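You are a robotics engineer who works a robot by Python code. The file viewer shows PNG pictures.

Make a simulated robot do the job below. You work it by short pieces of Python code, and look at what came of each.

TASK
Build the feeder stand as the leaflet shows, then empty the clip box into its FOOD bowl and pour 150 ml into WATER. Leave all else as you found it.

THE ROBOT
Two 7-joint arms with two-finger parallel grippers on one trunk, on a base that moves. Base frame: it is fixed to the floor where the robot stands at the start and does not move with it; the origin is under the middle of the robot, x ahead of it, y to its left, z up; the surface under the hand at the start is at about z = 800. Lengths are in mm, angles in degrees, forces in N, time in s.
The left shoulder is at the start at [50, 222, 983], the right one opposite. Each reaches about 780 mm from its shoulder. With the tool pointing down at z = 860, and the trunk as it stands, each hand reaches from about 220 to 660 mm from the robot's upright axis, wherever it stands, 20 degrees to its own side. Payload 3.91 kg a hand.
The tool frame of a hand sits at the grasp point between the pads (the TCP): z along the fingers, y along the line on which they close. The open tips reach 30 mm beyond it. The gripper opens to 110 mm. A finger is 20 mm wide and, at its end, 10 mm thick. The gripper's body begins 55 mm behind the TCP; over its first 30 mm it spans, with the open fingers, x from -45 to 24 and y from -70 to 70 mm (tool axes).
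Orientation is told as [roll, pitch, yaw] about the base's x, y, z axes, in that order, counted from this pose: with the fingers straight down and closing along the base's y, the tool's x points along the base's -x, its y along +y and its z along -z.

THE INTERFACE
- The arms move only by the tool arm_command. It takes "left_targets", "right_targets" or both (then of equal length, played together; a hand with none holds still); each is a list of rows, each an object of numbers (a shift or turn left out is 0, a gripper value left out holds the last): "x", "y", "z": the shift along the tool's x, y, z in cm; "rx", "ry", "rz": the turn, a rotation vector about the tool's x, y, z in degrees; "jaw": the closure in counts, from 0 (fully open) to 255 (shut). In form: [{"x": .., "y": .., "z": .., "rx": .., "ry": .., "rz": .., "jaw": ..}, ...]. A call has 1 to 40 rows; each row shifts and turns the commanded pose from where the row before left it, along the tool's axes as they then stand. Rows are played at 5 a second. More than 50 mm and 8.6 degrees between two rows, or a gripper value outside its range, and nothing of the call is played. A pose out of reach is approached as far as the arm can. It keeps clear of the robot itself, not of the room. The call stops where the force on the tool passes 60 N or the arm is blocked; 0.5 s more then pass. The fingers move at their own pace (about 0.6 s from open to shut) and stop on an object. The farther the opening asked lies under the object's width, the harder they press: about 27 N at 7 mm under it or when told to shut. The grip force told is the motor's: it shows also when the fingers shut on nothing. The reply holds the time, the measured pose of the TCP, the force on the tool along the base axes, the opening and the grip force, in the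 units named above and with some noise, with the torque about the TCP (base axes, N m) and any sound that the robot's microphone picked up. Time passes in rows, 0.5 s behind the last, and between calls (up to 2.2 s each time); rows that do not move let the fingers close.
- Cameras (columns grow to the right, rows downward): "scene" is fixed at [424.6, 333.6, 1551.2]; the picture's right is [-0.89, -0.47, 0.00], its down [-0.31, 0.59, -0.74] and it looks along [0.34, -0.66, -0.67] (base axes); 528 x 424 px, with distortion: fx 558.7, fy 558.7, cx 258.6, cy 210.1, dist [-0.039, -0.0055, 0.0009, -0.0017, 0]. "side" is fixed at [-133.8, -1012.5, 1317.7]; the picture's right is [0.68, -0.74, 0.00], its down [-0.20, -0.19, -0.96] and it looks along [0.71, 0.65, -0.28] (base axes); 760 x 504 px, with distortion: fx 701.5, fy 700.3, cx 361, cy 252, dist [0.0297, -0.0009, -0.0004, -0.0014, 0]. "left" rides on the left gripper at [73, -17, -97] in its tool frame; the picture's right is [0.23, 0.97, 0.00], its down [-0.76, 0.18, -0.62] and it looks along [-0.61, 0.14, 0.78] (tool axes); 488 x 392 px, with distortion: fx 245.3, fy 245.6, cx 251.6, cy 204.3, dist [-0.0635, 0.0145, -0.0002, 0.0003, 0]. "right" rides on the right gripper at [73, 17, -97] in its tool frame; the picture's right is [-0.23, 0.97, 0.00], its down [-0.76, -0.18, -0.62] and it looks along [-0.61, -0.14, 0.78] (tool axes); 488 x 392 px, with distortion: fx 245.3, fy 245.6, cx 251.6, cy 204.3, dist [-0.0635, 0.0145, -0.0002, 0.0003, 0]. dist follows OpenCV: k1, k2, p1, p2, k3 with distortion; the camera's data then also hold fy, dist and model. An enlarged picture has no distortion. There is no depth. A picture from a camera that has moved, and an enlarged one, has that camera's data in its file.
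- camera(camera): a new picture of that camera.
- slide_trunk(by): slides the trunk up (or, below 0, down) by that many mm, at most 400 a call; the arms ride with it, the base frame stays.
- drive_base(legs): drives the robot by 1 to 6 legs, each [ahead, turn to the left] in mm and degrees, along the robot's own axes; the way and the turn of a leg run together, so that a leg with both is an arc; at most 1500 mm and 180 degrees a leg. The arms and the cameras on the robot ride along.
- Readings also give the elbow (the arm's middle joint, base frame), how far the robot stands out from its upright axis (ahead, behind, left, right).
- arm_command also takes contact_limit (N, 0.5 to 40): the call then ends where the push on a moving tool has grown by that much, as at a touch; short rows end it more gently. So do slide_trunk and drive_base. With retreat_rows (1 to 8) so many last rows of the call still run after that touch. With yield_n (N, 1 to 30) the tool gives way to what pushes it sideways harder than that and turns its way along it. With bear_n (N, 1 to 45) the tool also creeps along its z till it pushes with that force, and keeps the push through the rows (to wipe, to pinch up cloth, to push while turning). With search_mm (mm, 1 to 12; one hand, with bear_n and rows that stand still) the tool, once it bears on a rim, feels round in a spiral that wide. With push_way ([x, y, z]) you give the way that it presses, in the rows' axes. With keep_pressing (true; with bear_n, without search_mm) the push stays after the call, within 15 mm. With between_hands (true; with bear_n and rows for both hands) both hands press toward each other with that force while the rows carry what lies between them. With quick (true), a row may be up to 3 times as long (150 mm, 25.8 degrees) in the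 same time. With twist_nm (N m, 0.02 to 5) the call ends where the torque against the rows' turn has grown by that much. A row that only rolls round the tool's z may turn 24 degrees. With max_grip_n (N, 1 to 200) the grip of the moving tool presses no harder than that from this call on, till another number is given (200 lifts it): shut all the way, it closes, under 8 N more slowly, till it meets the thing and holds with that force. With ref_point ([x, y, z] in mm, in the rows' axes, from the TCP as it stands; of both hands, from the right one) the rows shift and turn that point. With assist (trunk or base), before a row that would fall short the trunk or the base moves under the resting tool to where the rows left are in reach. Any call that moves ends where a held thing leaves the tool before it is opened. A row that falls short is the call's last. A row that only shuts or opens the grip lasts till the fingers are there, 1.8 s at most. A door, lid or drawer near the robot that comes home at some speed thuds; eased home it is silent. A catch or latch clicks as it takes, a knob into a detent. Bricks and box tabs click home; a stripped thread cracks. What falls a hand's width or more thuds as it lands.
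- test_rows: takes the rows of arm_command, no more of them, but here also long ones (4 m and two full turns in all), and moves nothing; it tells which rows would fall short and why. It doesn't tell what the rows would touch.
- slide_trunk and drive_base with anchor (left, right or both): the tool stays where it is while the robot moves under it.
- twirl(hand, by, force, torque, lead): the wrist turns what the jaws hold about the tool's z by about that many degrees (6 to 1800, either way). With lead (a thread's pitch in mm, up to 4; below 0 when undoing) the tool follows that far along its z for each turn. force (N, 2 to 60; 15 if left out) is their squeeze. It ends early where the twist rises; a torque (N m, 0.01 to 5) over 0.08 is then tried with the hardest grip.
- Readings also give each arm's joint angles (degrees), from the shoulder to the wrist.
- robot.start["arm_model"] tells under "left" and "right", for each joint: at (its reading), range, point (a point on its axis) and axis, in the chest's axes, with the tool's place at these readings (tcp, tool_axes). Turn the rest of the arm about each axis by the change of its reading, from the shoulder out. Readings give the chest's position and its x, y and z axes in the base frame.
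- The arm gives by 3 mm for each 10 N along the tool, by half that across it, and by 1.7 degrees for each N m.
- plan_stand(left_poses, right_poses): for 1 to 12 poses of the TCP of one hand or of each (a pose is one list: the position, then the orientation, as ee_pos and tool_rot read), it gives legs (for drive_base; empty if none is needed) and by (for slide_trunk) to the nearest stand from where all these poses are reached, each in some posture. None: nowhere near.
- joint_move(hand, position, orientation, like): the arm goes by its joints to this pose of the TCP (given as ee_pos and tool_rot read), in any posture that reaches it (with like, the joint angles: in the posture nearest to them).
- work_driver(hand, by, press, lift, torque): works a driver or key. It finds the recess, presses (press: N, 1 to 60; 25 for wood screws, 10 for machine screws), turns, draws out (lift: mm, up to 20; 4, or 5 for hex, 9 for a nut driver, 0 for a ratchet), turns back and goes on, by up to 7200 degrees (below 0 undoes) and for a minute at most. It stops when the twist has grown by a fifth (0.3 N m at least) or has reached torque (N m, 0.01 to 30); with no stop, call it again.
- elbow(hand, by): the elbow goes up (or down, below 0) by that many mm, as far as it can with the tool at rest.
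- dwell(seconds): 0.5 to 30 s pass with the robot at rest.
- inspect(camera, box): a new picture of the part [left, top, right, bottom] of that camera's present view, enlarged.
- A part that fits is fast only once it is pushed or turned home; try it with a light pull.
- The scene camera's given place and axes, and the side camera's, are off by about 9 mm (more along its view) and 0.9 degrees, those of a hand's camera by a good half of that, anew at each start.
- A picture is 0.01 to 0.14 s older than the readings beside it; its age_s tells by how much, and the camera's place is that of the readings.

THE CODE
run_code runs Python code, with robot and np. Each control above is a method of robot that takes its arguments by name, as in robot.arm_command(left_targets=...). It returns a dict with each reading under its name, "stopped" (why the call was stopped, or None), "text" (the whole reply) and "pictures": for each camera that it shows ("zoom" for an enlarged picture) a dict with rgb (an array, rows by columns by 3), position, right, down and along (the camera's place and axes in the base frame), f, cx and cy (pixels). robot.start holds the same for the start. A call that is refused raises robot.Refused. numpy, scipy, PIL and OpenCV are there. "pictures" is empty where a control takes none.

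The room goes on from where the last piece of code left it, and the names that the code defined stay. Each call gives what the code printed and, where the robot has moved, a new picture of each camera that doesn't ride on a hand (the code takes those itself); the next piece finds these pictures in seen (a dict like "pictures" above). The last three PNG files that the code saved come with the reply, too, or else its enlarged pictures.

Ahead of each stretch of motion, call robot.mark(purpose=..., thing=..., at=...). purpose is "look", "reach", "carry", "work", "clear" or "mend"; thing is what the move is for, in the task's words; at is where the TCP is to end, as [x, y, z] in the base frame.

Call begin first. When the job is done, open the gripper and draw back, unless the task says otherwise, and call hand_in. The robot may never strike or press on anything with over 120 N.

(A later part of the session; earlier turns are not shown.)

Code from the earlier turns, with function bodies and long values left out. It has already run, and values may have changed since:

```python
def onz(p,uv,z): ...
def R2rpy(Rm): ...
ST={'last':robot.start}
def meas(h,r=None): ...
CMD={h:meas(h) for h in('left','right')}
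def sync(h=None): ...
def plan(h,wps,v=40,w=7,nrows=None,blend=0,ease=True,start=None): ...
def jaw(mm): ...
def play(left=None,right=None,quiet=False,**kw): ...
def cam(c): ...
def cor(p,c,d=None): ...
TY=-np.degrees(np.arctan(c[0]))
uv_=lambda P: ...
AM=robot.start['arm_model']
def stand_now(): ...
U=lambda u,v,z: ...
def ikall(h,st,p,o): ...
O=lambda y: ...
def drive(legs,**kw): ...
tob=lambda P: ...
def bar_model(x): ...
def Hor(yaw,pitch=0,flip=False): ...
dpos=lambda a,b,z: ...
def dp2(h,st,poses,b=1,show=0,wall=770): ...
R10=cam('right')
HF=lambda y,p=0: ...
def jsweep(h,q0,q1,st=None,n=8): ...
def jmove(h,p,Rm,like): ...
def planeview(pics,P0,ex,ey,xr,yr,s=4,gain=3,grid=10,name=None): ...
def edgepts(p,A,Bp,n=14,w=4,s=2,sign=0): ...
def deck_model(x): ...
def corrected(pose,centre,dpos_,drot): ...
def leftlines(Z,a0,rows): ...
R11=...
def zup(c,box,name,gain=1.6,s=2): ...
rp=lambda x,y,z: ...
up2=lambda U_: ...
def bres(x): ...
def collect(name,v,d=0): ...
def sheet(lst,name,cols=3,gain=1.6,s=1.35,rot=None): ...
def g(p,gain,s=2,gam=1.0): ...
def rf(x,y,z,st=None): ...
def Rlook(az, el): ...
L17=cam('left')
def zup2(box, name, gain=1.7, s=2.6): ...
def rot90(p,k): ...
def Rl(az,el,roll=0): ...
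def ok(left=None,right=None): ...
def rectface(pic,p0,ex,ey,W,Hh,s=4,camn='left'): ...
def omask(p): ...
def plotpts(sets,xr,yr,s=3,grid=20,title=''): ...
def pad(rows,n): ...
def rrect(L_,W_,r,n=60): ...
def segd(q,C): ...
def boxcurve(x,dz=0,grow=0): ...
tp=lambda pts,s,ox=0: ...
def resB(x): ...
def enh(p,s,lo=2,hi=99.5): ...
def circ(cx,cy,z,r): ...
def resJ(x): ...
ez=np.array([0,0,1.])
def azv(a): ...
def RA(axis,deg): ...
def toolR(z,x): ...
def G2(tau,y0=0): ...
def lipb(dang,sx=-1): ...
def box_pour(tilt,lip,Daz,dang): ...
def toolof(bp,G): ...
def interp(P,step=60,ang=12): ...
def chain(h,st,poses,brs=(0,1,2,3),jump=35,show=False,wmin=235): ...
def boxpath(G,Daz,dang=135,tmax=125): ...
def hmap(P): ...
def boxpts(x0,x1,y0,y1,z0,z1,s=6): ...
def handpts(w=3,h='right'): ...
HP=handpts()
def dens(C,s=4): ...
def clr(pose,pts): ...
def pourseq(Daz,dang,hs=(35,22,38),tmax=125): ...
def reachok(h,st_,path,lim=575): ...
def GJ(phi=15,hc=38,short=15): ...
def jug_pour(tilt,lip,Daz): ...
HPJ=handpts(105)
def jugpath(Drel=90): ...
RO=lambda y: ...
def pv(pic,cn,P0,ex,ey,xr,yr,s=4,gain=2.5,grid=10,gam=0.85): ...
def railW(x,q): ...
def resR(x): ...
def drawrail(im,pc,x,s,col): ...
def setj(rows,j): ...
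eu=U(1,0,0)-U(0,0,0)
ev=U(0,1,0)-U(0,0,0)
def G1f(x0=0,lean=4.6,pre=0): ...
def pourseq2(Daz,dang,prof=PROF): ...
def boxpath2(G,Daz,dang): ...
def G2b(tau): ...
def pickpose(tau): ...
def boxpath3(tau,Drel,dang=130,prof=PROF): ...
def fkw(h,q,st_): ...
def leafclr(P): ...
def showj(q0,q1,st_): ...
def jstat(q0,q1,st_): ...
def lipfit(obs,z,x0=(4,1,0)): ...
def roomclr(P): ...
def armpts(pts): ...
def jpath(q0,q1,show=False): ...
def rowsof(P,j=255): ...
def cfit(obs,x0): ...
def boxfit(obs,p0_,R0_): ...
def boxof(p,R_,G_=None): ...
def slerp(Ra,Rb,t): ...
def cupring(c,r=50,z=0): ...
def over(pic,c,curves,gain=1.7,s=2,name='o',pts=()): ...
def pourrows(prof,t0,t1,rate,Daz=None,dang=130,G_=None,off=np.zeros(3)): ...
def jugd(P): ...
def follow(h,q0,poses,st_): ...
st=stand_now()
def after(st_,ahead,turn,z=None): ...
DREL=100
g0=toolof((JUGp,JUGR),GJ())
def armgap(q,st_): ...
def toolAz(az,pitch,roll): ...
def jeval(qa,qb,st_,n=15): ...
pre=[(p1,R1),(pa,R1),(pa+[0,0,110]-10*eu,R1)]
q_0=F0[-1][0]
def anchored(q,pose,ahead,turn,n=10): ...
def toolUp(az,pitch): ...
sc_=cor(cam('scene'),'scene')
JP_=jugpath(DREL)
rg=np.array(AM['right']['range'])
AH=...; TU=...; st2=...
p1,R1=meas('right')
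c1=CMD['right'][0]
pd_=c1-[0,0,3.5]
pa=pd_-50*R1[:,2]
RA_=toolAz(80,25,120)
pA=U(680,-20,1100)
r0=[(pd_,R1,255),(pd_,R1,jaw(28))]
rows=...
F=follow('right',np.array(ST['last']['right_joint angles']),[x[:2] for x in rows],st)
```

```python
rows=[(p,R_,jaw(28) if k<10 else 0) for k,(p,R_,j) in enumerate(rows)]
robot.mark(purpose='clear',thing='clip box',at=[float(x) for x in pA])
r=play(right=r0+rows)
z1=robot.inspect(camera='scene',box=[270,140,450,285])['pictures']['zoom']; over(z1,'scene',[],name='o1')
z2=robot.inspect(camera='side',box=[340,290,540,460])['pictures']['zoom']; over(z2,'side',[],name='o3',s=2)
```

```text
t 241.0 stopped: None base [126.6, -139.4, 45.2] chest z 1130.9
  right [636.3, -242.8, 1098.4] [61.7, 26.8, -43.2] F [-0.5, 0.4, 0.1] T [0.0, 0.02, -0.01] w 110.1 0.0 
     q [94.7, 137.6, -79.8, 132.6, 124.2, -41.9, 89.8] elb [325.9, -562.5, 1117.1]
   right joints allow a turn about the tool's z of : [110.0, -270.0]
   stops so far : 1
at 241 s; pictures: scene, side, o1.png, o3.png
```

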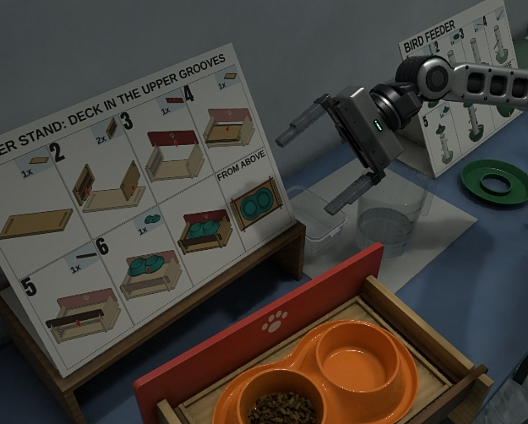

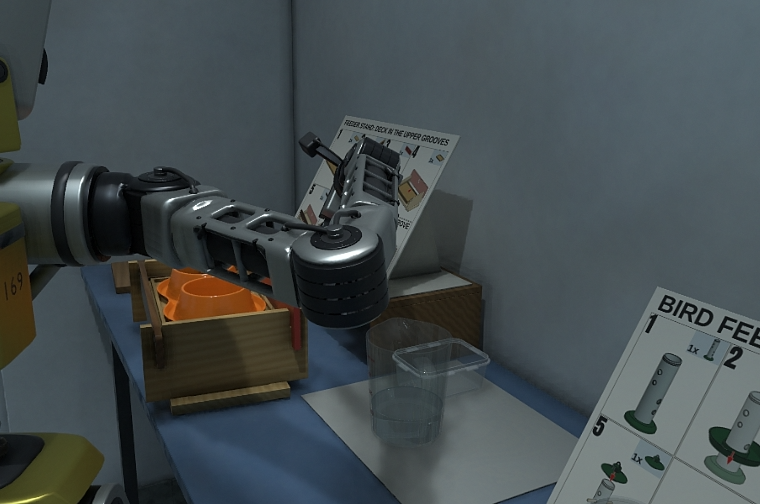

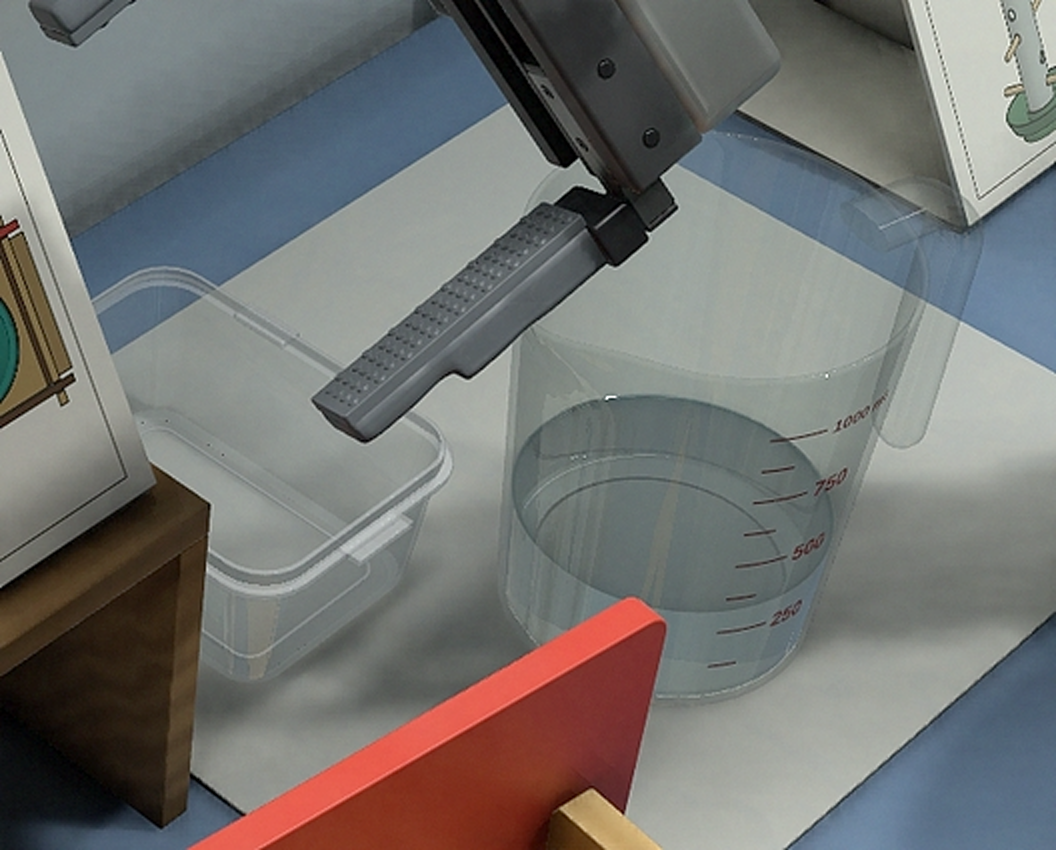

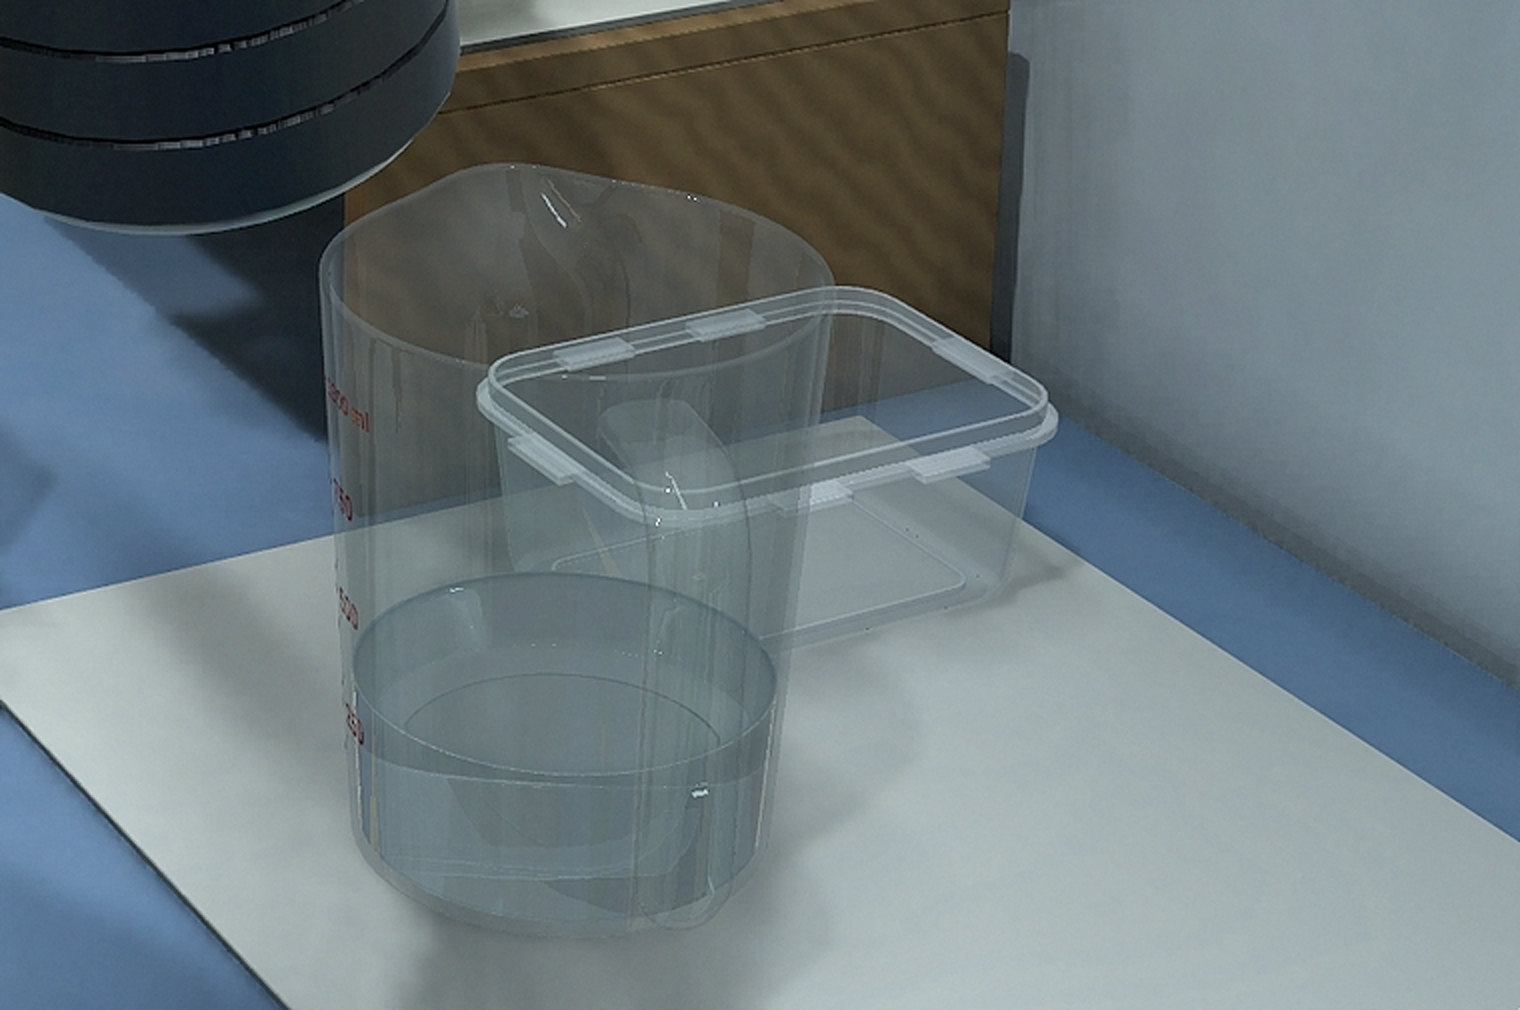

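```python
import types
names=[k for k,v in globals().items() if not k.startswith('_') and not isinstance(v,(types.FunctionType,types.ModuleType,type))]
pics=[k for k in names if isinstance(globals()[k],dict) and 'rgb' in globals()[k]]
for k in pics:
    p_=globals()[k]; print(k,np.round(uv_(np.array(p_['position']))),np.round(np.array(p_['along'])@np.stack([eu,ev,ez],1),2),p_['rgb'].shape[:2])
print([k for k in names if k not in pics])
```

```text
.2  0.6 -0.8] (392, 488)
Z7 [ 824.  527. 1086.] [-0.2  0.6 -0.8] (392, 488)
Zs6 [  207. -1000.  1318.] [ 0.5  0.8 -0.3] (505, 760)
Za1 [ 291.  455. 1551.] [ 0.5 -0.5 -0.7] (425, 528)
Zb1 [  207. -1000.  1318.] [ 0.5  0.8 -0.3] (505, 760)
Zc1 [ 291.  455. 1551.] [ 0.5 -0.5 -0.7] (425, 528)
Zb2 [  207. -1000.  1318.] [ 0.5  0.8 -0.3] (505, 760)
Zb3 [  207. -1000.  1318.] [ 0.5  0.8 -0.3] (505, 760)
Zq [  207. -1000.  1318.] [ 0.5  0.8 -0.3] (505, 760)
Zq2 [  207. -1000.  1318.] [ 0.5  0.8 -0.3] (505, 760)
Zq3 [ 269. -209. 1219.] [ 0.5 -0.4 -0.8] (392, 488)
L7 [ 824.  527. 1086.] [-0.2  0.6 -0.8] (392, 488)
l7 [ 827.  527. 1094.] [-0.2  0.6 -0.8] (392, 488)
Zs7 [  207. -1000.  1318.] [ 0.5  0.8 -0.3] (505, 760)
Zsc [ 291.  455. 1551.] [ 0.5 -0.5 -0.7] (425, 528)
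Zl8 [ 609.  321. 1087.] [-0.6 -0.1 -0.8] (392, 488)
L9 [ 896.  529. 1061.] [-0.2  0.6 -0.8] (392, 488)
l9 [ 899.  528. 1070.] [-0.2  0.6 -0.8] (392, 488)
Z9 [ 896.  529. 1061.] [-0.2  0.6 -0.8] (392, 488)
Zsa [  207. -1000.  1318.] [ 0.5  0.8 -0.3] (505, 760)
Zsb [ 291.  455. 1551.] [ 0.5 -0.5 -0.7] (425, 528)
Za2 [ 291.  455. 1551.] [ 0.5 -0.5 -0.7] (425, 528)
L10 [ 162.  166. 1138.] [-0.2  0.6 -0.8] (392, 488)
R10 [-117. -175. 1219.] [ 0.6 -0.2 -0.8] (392, 488)
L11 [140. 768. 818.] [ 0.7 -0.7  0.1] (392, 488)
Zu1 [140. 768. 818.] [ 0.7 -0.7  0.1] (392, 488)
Zu2 [140. 768. 818.] [ 0.7 -0.7  0.1] (392, 488)
Zu3 [140. 768. 818.] [ 0.7 -0.7  0.1] (392, 488)
Zv1 [254. 755. 809.] [ 0.7 -0.7  0.1] (392, 488)
Zv2 [254. 755. 809.] [ 0.7 -0.7  0.1] (392, 488)
Zv3 [254. 755. 809.] [ 0.7 -0.7  0.1] (392, 488)
L12 [254. 755. 809.] [ 0.7 -0.7  0.1] (392, 488)
Zsv [  207. -1000.  1318.] [ 0.5  0.8 -0.3] (505, 760)
L13 [306. 750. 810.] [ 0.7 -0.7  0.1] (392, 488)
Zg [  207. -1000.  1318.] [ 0.5  0.8 -0.3] (505, 760)
Zg2 [ 291.  455. 1551.] [ 0.5 -0.5 -0.7] (425, 528)
zg [  207. -1000.  1323.] [ 0.5  0.8 -0.3] (505, 760)
L14 [109. 274. 888.] [ 0.7 -0.7  0.1] (392, 488)
Zh1 [143. 265. 881.] [ 0.7 -0.7  0.1] (392, 488)
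Zh2 [  207. -1000.  1318.] [ 0.5  0.8 -0.3] (505, 760)
zh [100. 276. 884.] [ 0.7 -0.7  0.1] (392, 488)
R11 [ -41. -123. 1178.] [-0.1 -1.  -0.1] (392, 488)
R12 [-129. -321. 1188.] [-1.  -0.1 -0.1] (392, 488)
Zo1 [-129. -321. 1188.] [-1.  -0.1 -0.1] (392, 488)
R13 [-128. -321. 1187.] [-1.  -0.1 -0.1] (392, 488)
r13 [-127. -324. 1188.] [-1.  -0.1 -0.1] (392, 488)
zk [ 593.  475. 1260.] [-0.4  0.5 -0.8] (392, 488)
zo [-128. -324. 1188.] [-1.  -0.1 -0.1] (392, 488)
R14 [-1002.   467.  1177.] [ 0.1  0.6 -0.8] (392, 488)
L15 [-1286.   270.  1167.] [-0.3 -0.6 -0.8] (392, 488)
Zo2 [-1002.   467.  1177.] [ 0.1  0.6 -0.8] (392, 488)
Zo3 [-1002.   467.  1177.] [ 0.1  0.6 -0.8] (392, 488)
Zo4 [-1002.   467.  1177.] [ 0.1  0.6 -0.8] (392, 488)
zo2 [-1005.   466.  1177.] [ 0.1  0.6 -0.8] (392, 488)
zo3 [-1005.   466.  1177.] [ 0.1  0.6 -0.8] (392, 488)
zo4 [-1005.   466.  1177.] [ 0.1  0.6 -0.8] (392, 488)
R15 [-1237.   328.  1177.] [-0.3  0.5 -0.8] (392, 488)
R16 [-1165.   706.  1118.] [-0.1 -0.6 -0.8] (392, 488)
Zo5 [-1165.   706.  1118.] [-0.1 -0.6 -0.8] (392, 488)
L16 [-1352.     3.  1166.] [ 0.1 -0.6 -0.8] (392, 488)
pd [  207. -1000.  1318.] [ 0.5  0.8 -0.3] (504, 760)
L17 [-1355.  -202.  1280.] [-0.2 -1.   0.2] (392, 488)
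L18 [-1399.   -97.  1310.] [-0.9 -0.3  0.2] (392, 488)
Zk1 [-1399.   -97.  1310.] [-0.9 -0.3  0.2] (392, 488)
Zk2 [-1399.   -97.  1310.] [-0.9 -0.3  0.2] (392, 488)
Zk3 [-1399.   -97.  1310.] [-0.9 -0.3  0.2] (392, 488)
za_ [-1165.   706.  1118.] [-0.1 -0.6 -0.8] (392, 488)
zb_ [-1471.  -330.   976.] [-0.2  0.7 -0.7] (392, 488)
L19 [-1471.  -330.   976.] [-0.2  0.7 -0.7] (392, 488)
pc [ -38. -123. 1179.] [-0.1 -1.  -0.1] (392, 488)
p_ [ -38. -123. 1179.] [-0.1 -1.  -0.1] (392, 488)
R17 [-1165.   680.   983.] [-0.1 -0.6 -0.8] (392, 488)
R18 [-1257.   507.  1196.] [ 0.3 -0.5 -0.8] (392, 488)
Bs [ 291.  455. 1551.] [ 0.5 -0.5 -0.7] (425, 528)
Bd [  207. -1000.  1318.] [ 0.5  0.8 -0.3] (505, 760)
Js [ 291.  455. 1551.] [ 0.5 -0.5 -0.7] (425, 528)
Jd [  207. -1000.  1318.] [ 0.5  0.8 -0.3] (505, 760)
Jdc [  207. -1000.  1323.] [ 0.5  0.8 -0.3] (505, 760)
Jsc [ 294.  454. 1553.] [ 0.6 -0.5 -0.7] (425, 528)
Z4c [ 372. -296. 1218.] [ 0.6  0.1 -0.8] (392, 488)
Z5c [ 453. -109. 1219.] [ 0.6 -0.1 -0.8] (392, 488)
L20 [ 470.  409. 1257.] [ 1.  -0.1  0.2] (392, 488)
R19 [ 503. -256. 1196.] [-0.4  0.5 -0.8] (392, 488)
L21 [ 686.  517. 1051.] [-0.2  0.6 -0.8] (392, 488)
Z21 [ 686.  517. 1051.] [-0.2  0.6 -0.8] (392, 488)
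Zc2 [ 291.  455. 1551.] [ 0.5 -0.5 -0.7] (425, 528)
L22 [685. 518. 969.] [-0.2  0.6 -0.8] (392, 488)
Sc [  207. -1000.  1323.] [ 0.5  0.8 -0.3] (505, 760)
Cc [ 294.  454. 1553.] [ 0.6 -0.5 -0.7] (425, 528)
S3c [  207. -1000.  1323.] [ 0.5  0.8 -0.3] (505, 760)
L23 [ 417.   84. 1106.] [-0.1  0.6 -0.8] (392, 488)
Zw1 [  207. -1000.  1318.] [ 0.5  0.8 -0.3] (505, 760)
Zw2 [ 291.  455. 1551.] [ 0.5 -0.5 -0.7] (425, 528)
Zd0 [ 291.  455. 1551.] [ 0.5 -0.5 -0.7] (425, 528)
Zd1 [ 291.  455. 1551.] [ 0.5 -0.5 -0.7] (425, 528)
Zd2 [  207. -1000.  1318.] [ 0.5  0.8 -0.3] (505, 760)
D1c [ 294.  454. 1553.] [ 0.6 -0.5 -0.7] (425, 528)
D2c [  207. -1000.  1323.] [ 0.5  0.8 -0.3] (505, 760)
R21 [ 810. -348.  997.] [ 0.1  1.  -0.1] (392, 488)
Z22 [ 810. -348.  997.] [ 0.1  1.  -0.1] (392, 488)
Z22c [ 807. -348.  997.] [ 0.1  1.  -0.1] (392, 488)
R22 [ 857. -289.  876.] [ 0.1  1.  -0.1] (392, 488)
R23 [ 860. -273.  938.] [ 0.1  1.  -0.1] (392, 488)
pic [ 684.  201. 1180.] [-0.5  0.7 -0.6] (392, 488)
pc1 [ 294.  454. 1553.] [ 0.6 -0.5 -0.7] (425, 528)
pc2 [ 683.  199. 1179.] [-0.5  0.7 -0.6] (392, 488)
sc_ [ 294.  454. 1553.] [ 0.6 -0.5 -0.7] (424, 528)
['robot', 'seen', 'L', 'R', 'S0', 'R0', 'b', 'RB', 'ST', 'CMD', 'r', 'p', 'Rm', 'CAL', 'OBS', 'FING', 'pz', 'B', 'FREE', 'FP', 'CN', 'r0', 'sc', 'TY', 'RT', 'z', 'X', 'er', 'u', 'AM', 'q', 'F', 'Rc', 'ry', 'seq', 's', 'ZC', 'h', 'pts', 'ax', 'EV', 'WV', 'PSI', 'Q', 'mar', 'E', 'd', 'o', 'nm', 'legs', 'sA', 'res', 'v', 'hh', 'tgt', 't', 'Zd', 'im', 'k', 'zc', 'd2', 'n', 'P0', 'bp', 'p5', 'c1', 'y1', 'BY', 'BC', 'sR', 'sL', 'g1', 'full', 'seg', 'c2', 'G1', 'P1', 'x', 'y2', 'g2', 'P2', 'tb', 'R2', 'BN', 'cR', 'xr', 'g3', 'y3', 's3', 'u3', 'carry3', 'appr', 'P', 'G3', 'P3', 'nb', 'dC', 'dd', 'de', 'DY', 'sD', 'seqD', 'st', 'sD2', 'pre', 'ps',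 'i', 'qg', 'exD', 'z0', 'G4', 'Zw', 'exB', 'zI', 'carry4', 'P4', 'A', 'Bp', 'DN', 'xd', 'p1', 'R1', 'P5', 'P6', 'pR', 'RR', 'lookR', 'plr', 'pll', 'pos', 'yw', 'up', 'zbn', 'Hl', 'zr_', 'hd', 'pL', 'oL', 'qL', 'rimA', 'rimB', 'outA', 'outB', 'c0', 'xb', 'yb', 'ey', 'hov', 'pics', 'name', 'fs', 'H', 'w', 'rows', 'ims', 'p0', 'wide', 'us', 'vs', 'UU', 'VV', 'th', 'PW', 'boxes', 'best', 'mos', 'c_', 'C', 'D', 'yr', 'vis', 'uv', 'y', 'lim', 'cu', 'u0', 'u1', 'v0', 'v1', 'zt', 'hu', 'hv', 'dist', 'm', 'xx', 'yy', 'cb', 's_', 'wl', 'rl', 'rr', 'ay', 'sets', 'cn', 'col', 'R_', 'j_', 'pg', 'obsB', 'sB', 'xB', 'rimO', 'botO', 'wat', 'flo', 'tt', 'sJ', 'xJ', 'am', 'ez', 'BOXp', 'BOXR', 'cupL', 'cupR', 't0', 'gname', 'G', 'dangs', 'Drel', 'path', 'st_', 'sh', 'r_', 'HP', 'BP', 'dang', 'sq', 'tau', 'pick', 'pour', 'cz', 's1', 's2', 'JUGp', 'JUGR', 'LIPJ', 't_', 'JP', 'HPJ', 'hl', 'jp', 'h_', 'dR', 'RAILc', 'railp', 'bowlp', 'S_', 'nR', 'd_', 'B0', 'e_', 'pgR', 'gR', 'yR', 'hovR', 'RP', 'Pt', 'Ln', 'm0', 'park', 'eu', 'ev', 'PROF', 'qs', 'pk', 'sp', 'tgtB', 'q0', 'BWL', 'ps_', 'a_', 'ph', 'b_', 'pours', 'sb', 'yD', 'o1', 'o2', 'HP30', 'lift', 'yl', 'qa', 'du', 'dv', 'dz', 'Q2', 'mar2', 'E2', 'j', 'okk', 'hb', 'mid', 'obsR', 'obsL', 'Rm_', 'rest', 'D_', 'PICKB', 'RIM', 'obs', 'tpose', 'rms', 'GB', 'Cn', 'S', 'DAZ', 'wps', 'Pb', 'Ph', 'w1', 'bm', 'lip', 'cur', 'ra', 'rb', 'back', 'BOXset', 'setp', 'f_', 'Rr', 'Rset', 'pset', 'good', 'rd', 'qn', 'W', 'rs', 'gap', 'JPATH', 'ahead', 'turn', 'u_', 'JP_', 'br', 'DREL', 'st2', 'g0', 'pa', 'Rdown', 'wd', 'qw', 'back_', 'q1', 'Ps', 'dev', 'qB', 'F0', 'q_0', 'az', 'pitch', 'roll', 'RA_', 'qA', 'out', 'q2_', 'AH', 'TU', 'cands', 'bp_', 'baz', 'q3t', 'rg', 'Qs', 'M', 'Es', 'fa', 'pd_', 'pA']
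at 241 s; pictures: none, as the robot has not moved
```

```python
st=stand_now(); st2=after(st,-405,-2)
cur=[(cupring(np.array([st2[0],st2[1],0.]),330,z),col) for z,col in ((0,(0,255,0)),(400,(255,255,0)))]
over(R11,'right',cur,gain=1.3,name='o1'); over(R10,'right',cur,gain=1.3,name='o2'); over(L17,'left',cur,gain=1.3,name='o3')
print(uv_(np.array([st2[0],st2[1],0.])))
```

```text
[ -17.3 -454.4    0. ]
at 241 s; pictures: o1.png, o2.png, o3.png
```

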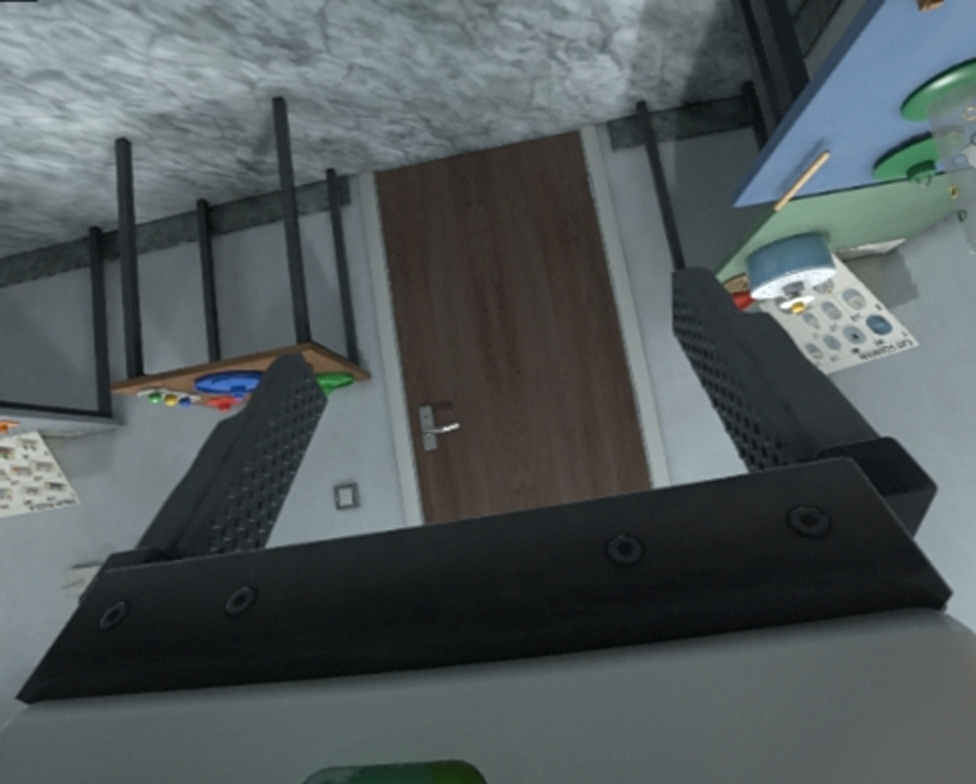

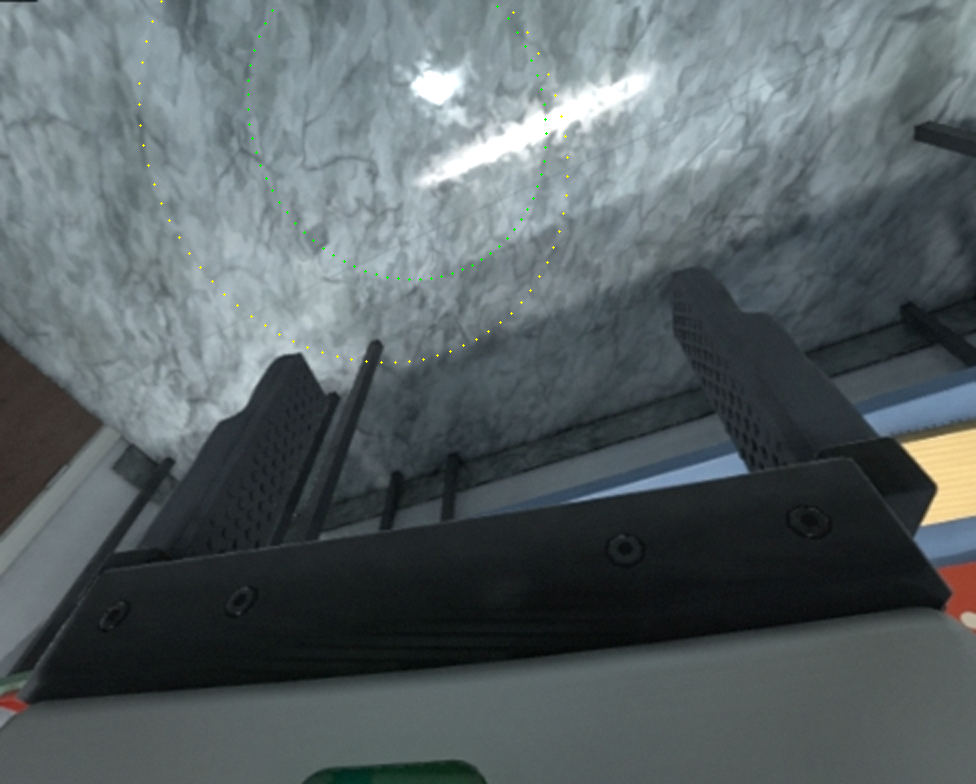

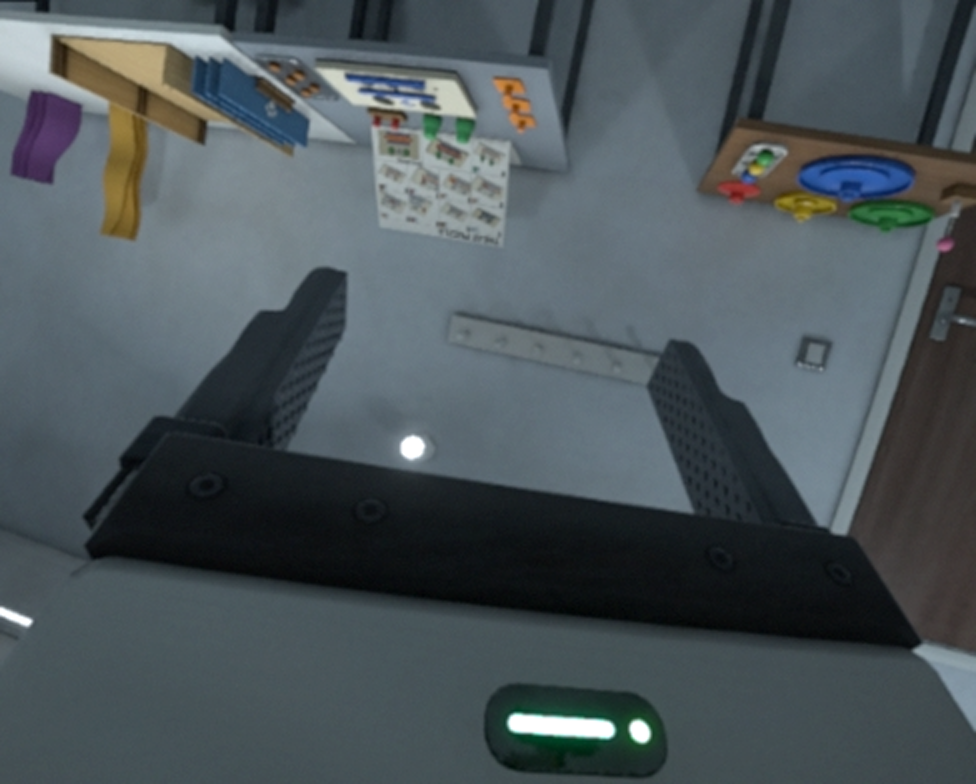

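```python
robot.mark(purpose='reach',thing='jug',at=[float(x) for x in g0[0]])
r=drive([[-405,-2]],anchor='right')
st=stand_now(); print(st); print(uv_(meas('right')[0]).round(1))
```

```text
t 249.6 stopped: None base [-164.7, -422.5, 43.0] chest z 1131.0
  left [-185.3, 63.3, 1090.3] [-0.3, -0.1, 118.3] F [0.5, -0.6, 0.4] T [-0.01, 0.01, 0.0] w 28.5 0.0 
     q [130.7, 82.7, -102.6, 117.5, -72.1, 111.8, -67.0] elb [-446.5, 16.9, 1165.2]
  right [635.3, -245.9, 1099.5] [61.6, 26.8, -43.2] F [-0.2, 1.1, 0.3] T [0.03, 0.0, 0.03] w 110.1 0.1 
     q [83.8, 47.3, -61.8, 46.3, 99.2, -44.3, 88.6] elb [320.7, -555.4, 1119.0]
   stops so far : 1
  stand uv [ -16.5 -453.2] 62.2 stands out [767.0, 293.0, 578.0, 522.0]
[-167.2, -422.3, 43.0, 1131.0]
[ 680.8  -23.2 1099.5]
at 250 s; pictures: scene, side
```

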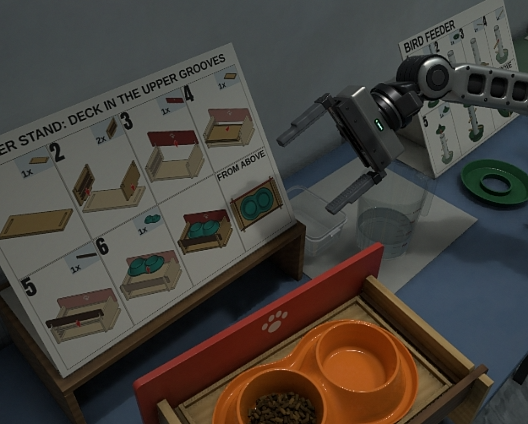

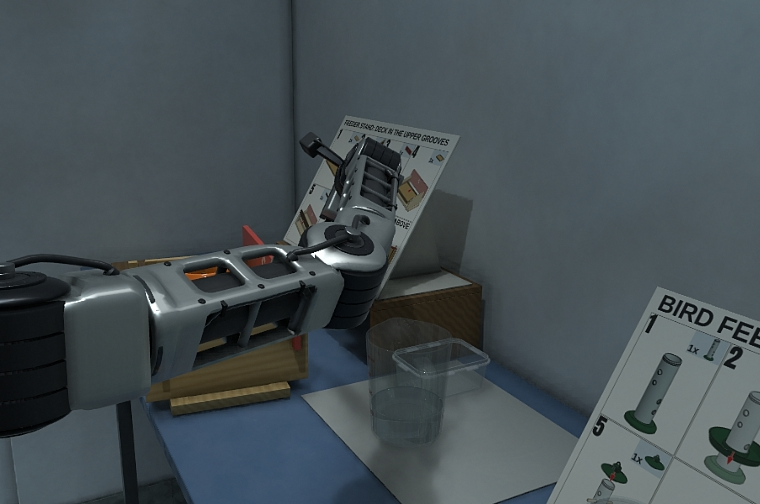

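```python
qn=np.array(ST['last']['right_joint angles'])
def hmap2(P):
    Hh=hmap(P); return np.where((P@eu<374)&(Hh<801),0,Hh)
def gaps(q):
    p,R_,pts=fkw('right',q,st); Ph=p+HPJ@R_.T; Pa=armpts(pts)
    return (Ph[:,2]-hmap2(Ph)).min(),(Pa[:,2]-hmap2(Pa)).min(),jugd(np.vstack([Ph,Pa])),p,pts
JP_=jugpath(DREL)
for back_,dz in [(115,70),(120,130),(120,170)]:
  for q3t in (-6,0):
    ph=g0[0]-back_*g0[1][:,2]+[0,0,dz]
    Q,mar,E=ikall('right',st,ph,R2rpy(g0[1])); i=np.argmin(abs(Q[1,:,2]-q3t)+1000*(mar[1]<5)); qB=Q[1,i]
    Gs=[gaps(qn+(qB-qn)*s) for s in np.linspace(0,1,21)]
    print(back_,dz,uv_(ph).round(),qB.round(),'hand/arm/jug',np.min([x[:3] for x in Gs],0).round(),jeval(qn,qB,st)[1:])
    F=follow('right',qB,interp([(ph,g0[1])]+JP_,30,6),st)
    Qs=np.array([f[0] for f in F]); M=np.minimum(Qs-rg[:,0],rg[:,1]-Qs); Es=np.array([uv_(f[1][3]) for f in F])
    gap=np.hypot(np.maximum(374-Es[:,0],0),np.maximum(Es[:,2]-800,0))
    print('     margins',M.min(0).round(),'elbow-table',gap.min().round(),'arm/stand',round(min(gaps(q)[1] for q in Qs)))
for x in Gs[::2]: print(uv_(x[3]).round(),np.round(x[:3]))
ZJ=robot.inspect(camera='scene',box=[345,185,433,265])['pictures']['zoom']; over(ZJ,'scene',[],name='o1',gain=1.9)
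```

```text
115 70 [ 567. -198.  942.] [ 27.   7.  -7.  92. 115.  94.  62.] hand/arm/jug [34. 83. 32.] (153, 0, 517)
     margins [ 89.  24. 114.  51.  37.  10.  92.] elbow-table 90.0 arm/stand 32
115 70 [ 567. -198.  942.] [ 26.  -0.  -0.  92. 109.  87.  60.] hand/arm/jug [ 43. 103.  34.] (177, 0, 557)
     margins [ 89.  18. 124.  51.  44.  16.  94.] elbow-table 96.0 arm/stand 31
120 130 [ 562. -197. 1003.] [ 32.   7.  -8.  97. 115.  98.  53.] hand/arm/jug [70. 98. 70.] (179, 0, 538)
     margins [ 89.  24. 114.  47.  38.  10.  92.] elbow-table 90.0 arm/stand 32
120 130 [ 562. -197. 1003.] [ 32.  -1.  -1.  97. 108.  91.  50.] hand/arm/jug [ 69. 105.  70.] (203, 0, 581)
     margins [ 89.  18. 124.  47.  44.  16.  94.] elbow-table 96.0 arm/stand 31
120 170 [ 562. -197. 1043.] [ 37.   7.  -8.  99. 115. 100.  47.] hand/arm/jug [ 77. 101.  99.] (197, 0, 554)
     margins [ 89.  24. 115.  46.  38.  11.  92.] elbow-table 90.0 arm/stand 32
120 170 [ 562. -197. 1043.] [ 36.  -1.  -1.  99. 108.  93.  44.] hand/arm/jug [ 75. 118.  99.] (221, 0, 598)
     margins [ 89.  18. 125.  46.  44.  16.  94.] elbow-table 96.0 arm/stand 31
[ 681.  -22. 1099.] [180. 262. 124.]
[ 632.   33. 1132.] [ 75. 243. 157.]
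[ 587.   66. 1168.] [ 90. 222. 165.]
[ 553.   77. 1204.] [162. 200. 176.]
[ 534.   67. 1232.] [167. 176. 176.]
[ 532.   42. 1247.] [166. 153. 182.]
[ 543.    4. 1244.] [174. 129. 193.]
[ 559.  -42. 1220.] [173. 143. 207.]
[ 574.  -92. 1175.] [165. 140. 197.]
[ 577. -145. 1113.] [246. 141. 159.]
[ 562. -197. 1044.] [214. 188.  99.]
at 250 s; pictures: o1.png
```

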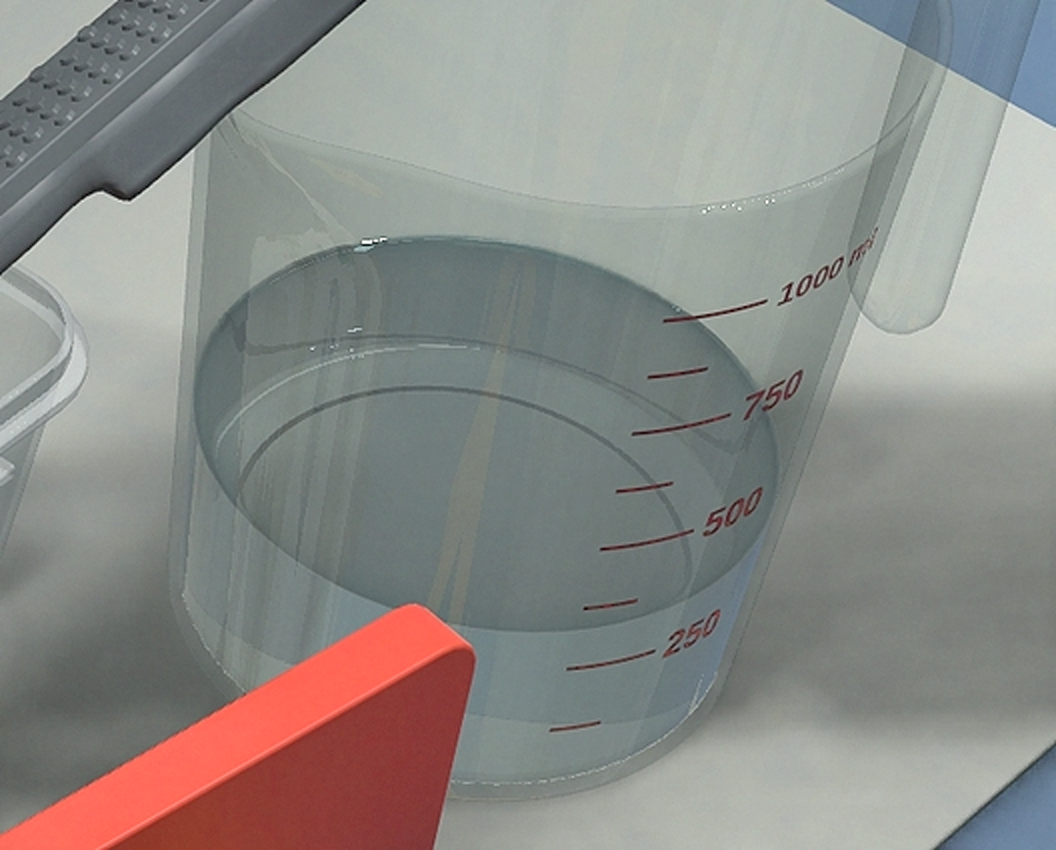

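```python
ph=g0[0]-118*g0[1][:,2]+[0,0,90]
Q,mar,E=ikall('right',st,ph,R2rpy(g0[1])); i=np.argmin(abs(Q[1,:,2]+1)+1000*(mar[1]<5)); qB=Q[1,i]
Gs=[gaps(qn+(qB-qn)*s) for s in np.linspace(0,1,21)]
print(qB.round(),np.min([x[:3] for x in Gs],0).round(),jeval(qn,qB,st)[1:])
try:
    r=jmove('right',ph,g0[1],qB)
    print(uv_(meas('right')[0]).round(1),uv_(ph).round(1))
    RJ=cam('right'); over(RJ,'right',[],gain=1.3,name='o2')
except robot.Refused as e: print('refused',e)
```

```text
[ 28.  -0.  -1.  94. 108.  89.  56.] [ 63. 108.  49.] (186, 0, 565)
t 252.0 stopped: stopped (right hand): the force on the tool passed its limit at 70 N (the readings are from after the stop); the commanded pose is now the measured one base [-164.7, -422.5, 43.0] chest z 1130.7
  right [481.0, -268.5, 969.1] [-30.6, 4.3, 76.5] F [3.1, 1.5, 2.4] T [0.16, -0.05, -0.11] w 109.6 0.1 
     q [101.4, 37.9, -109.1, 75.9, 71.3, -86.8, 4.1] elb [312.4, -504.9, 1177.4]
   stops so far : 2, the hardest at 70 N
   stopped (right hand) : the force on the tool passed its limit at 70 N (the readings are from after the stop); the commanded pose is now the measured one
[542.6 -95.3 969.1] [ 564.2 -197.6  962.9]
at 252 s; hardest force stop 70 N; pictures: scene, side, o2.png
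```

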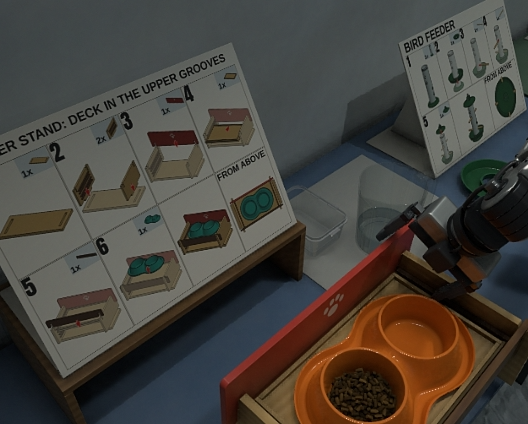

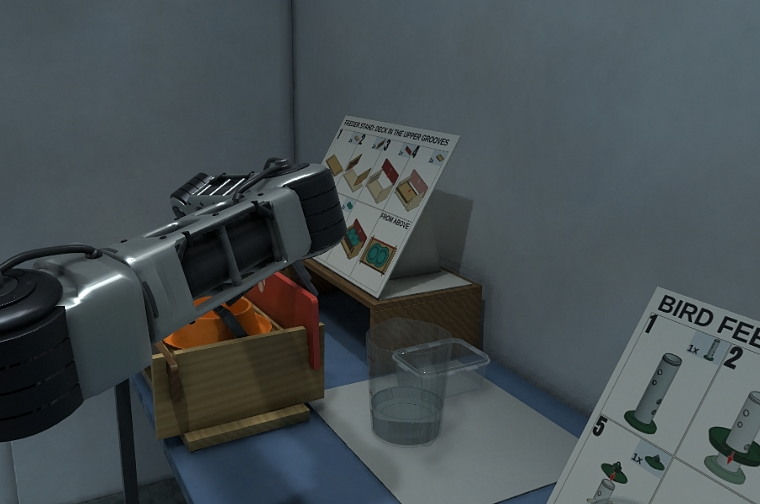

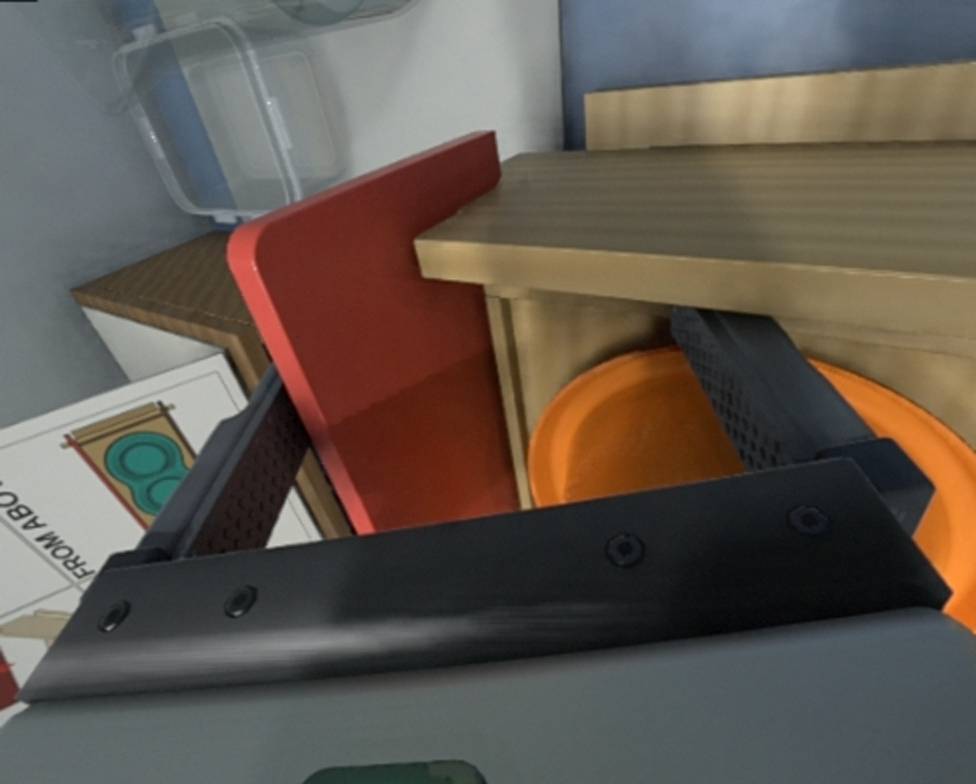

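```python
print(ST['last']['text'])
ZM1=robot.inspect(camera='scene',box=[210,180,528,424])['pictures']['zoom']; over(ZM1,'scene',[],name='o1',gain=1.7,s=3)
ZM2=robot.inspect(camera='side',box=[130,250,350,470])['pictures']['zoom']; over(ZM2,'side',[],name='o2',gain=1.7,s=2)
LM=cam('left'); over(LM,'left',[],gain=1.3,name='o3')
```

```text
clock: 252.0
left_ee_pos: [-185.1, 63.1, 1090.2]
left_tool_rot: [-0.3, -0.1, 118.3]
left_force: [0.7, 0.2, -0.5]
left_wrist_torque: [0.0, 0.03, 0.05]
left_grip_width: 28.5
left_gripper_force: 0.1
left_joint angles: [131.4, 82.7, -103.2, 117.5, -72.0, 111.7, -67.0]
left_elbow: [-446.5, 16.9, 1165.2]
right_ee_pos: [481.0, -268.5, 969.1]
right_tool_rot: [-30.6, 4.3, 76.5]
right_force: [3.1, 1.5, 2.4]
right_wrist_torque: [0.16, -0.05, -0.11]
right_grip_width: 109.6
right_gripper_force: 0.1
right_joint angles: [101.4, 37.9, -109.1, 75.9, 71.3, -86.8, 4.1]
right_elbow: [312.4, -504.9, 1177.4]
trunk travel left (down, up): [-376.0, 107.0]
robot x, y, heading: [-164.7, -422.5, 43.0]
stands out: [626.0, 293.0, 578.0, 460.0]
chest position: [-167.4, -422.4, 1130.7]
chest axes: [[0.7315, 0.6819, 0.0001], [-0.6819, 0.7315, -0.0001], [-0.0001, 0.0, 1.0]]
stops so far: 2, the hardest at 70 N
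stopped (right hand): the force on the tool passed its limit at 70 N (the readings are from after the stop); the commanded pose is now the measured one
at 252 s; pictures: o1.png, o2.png, o3.png
```

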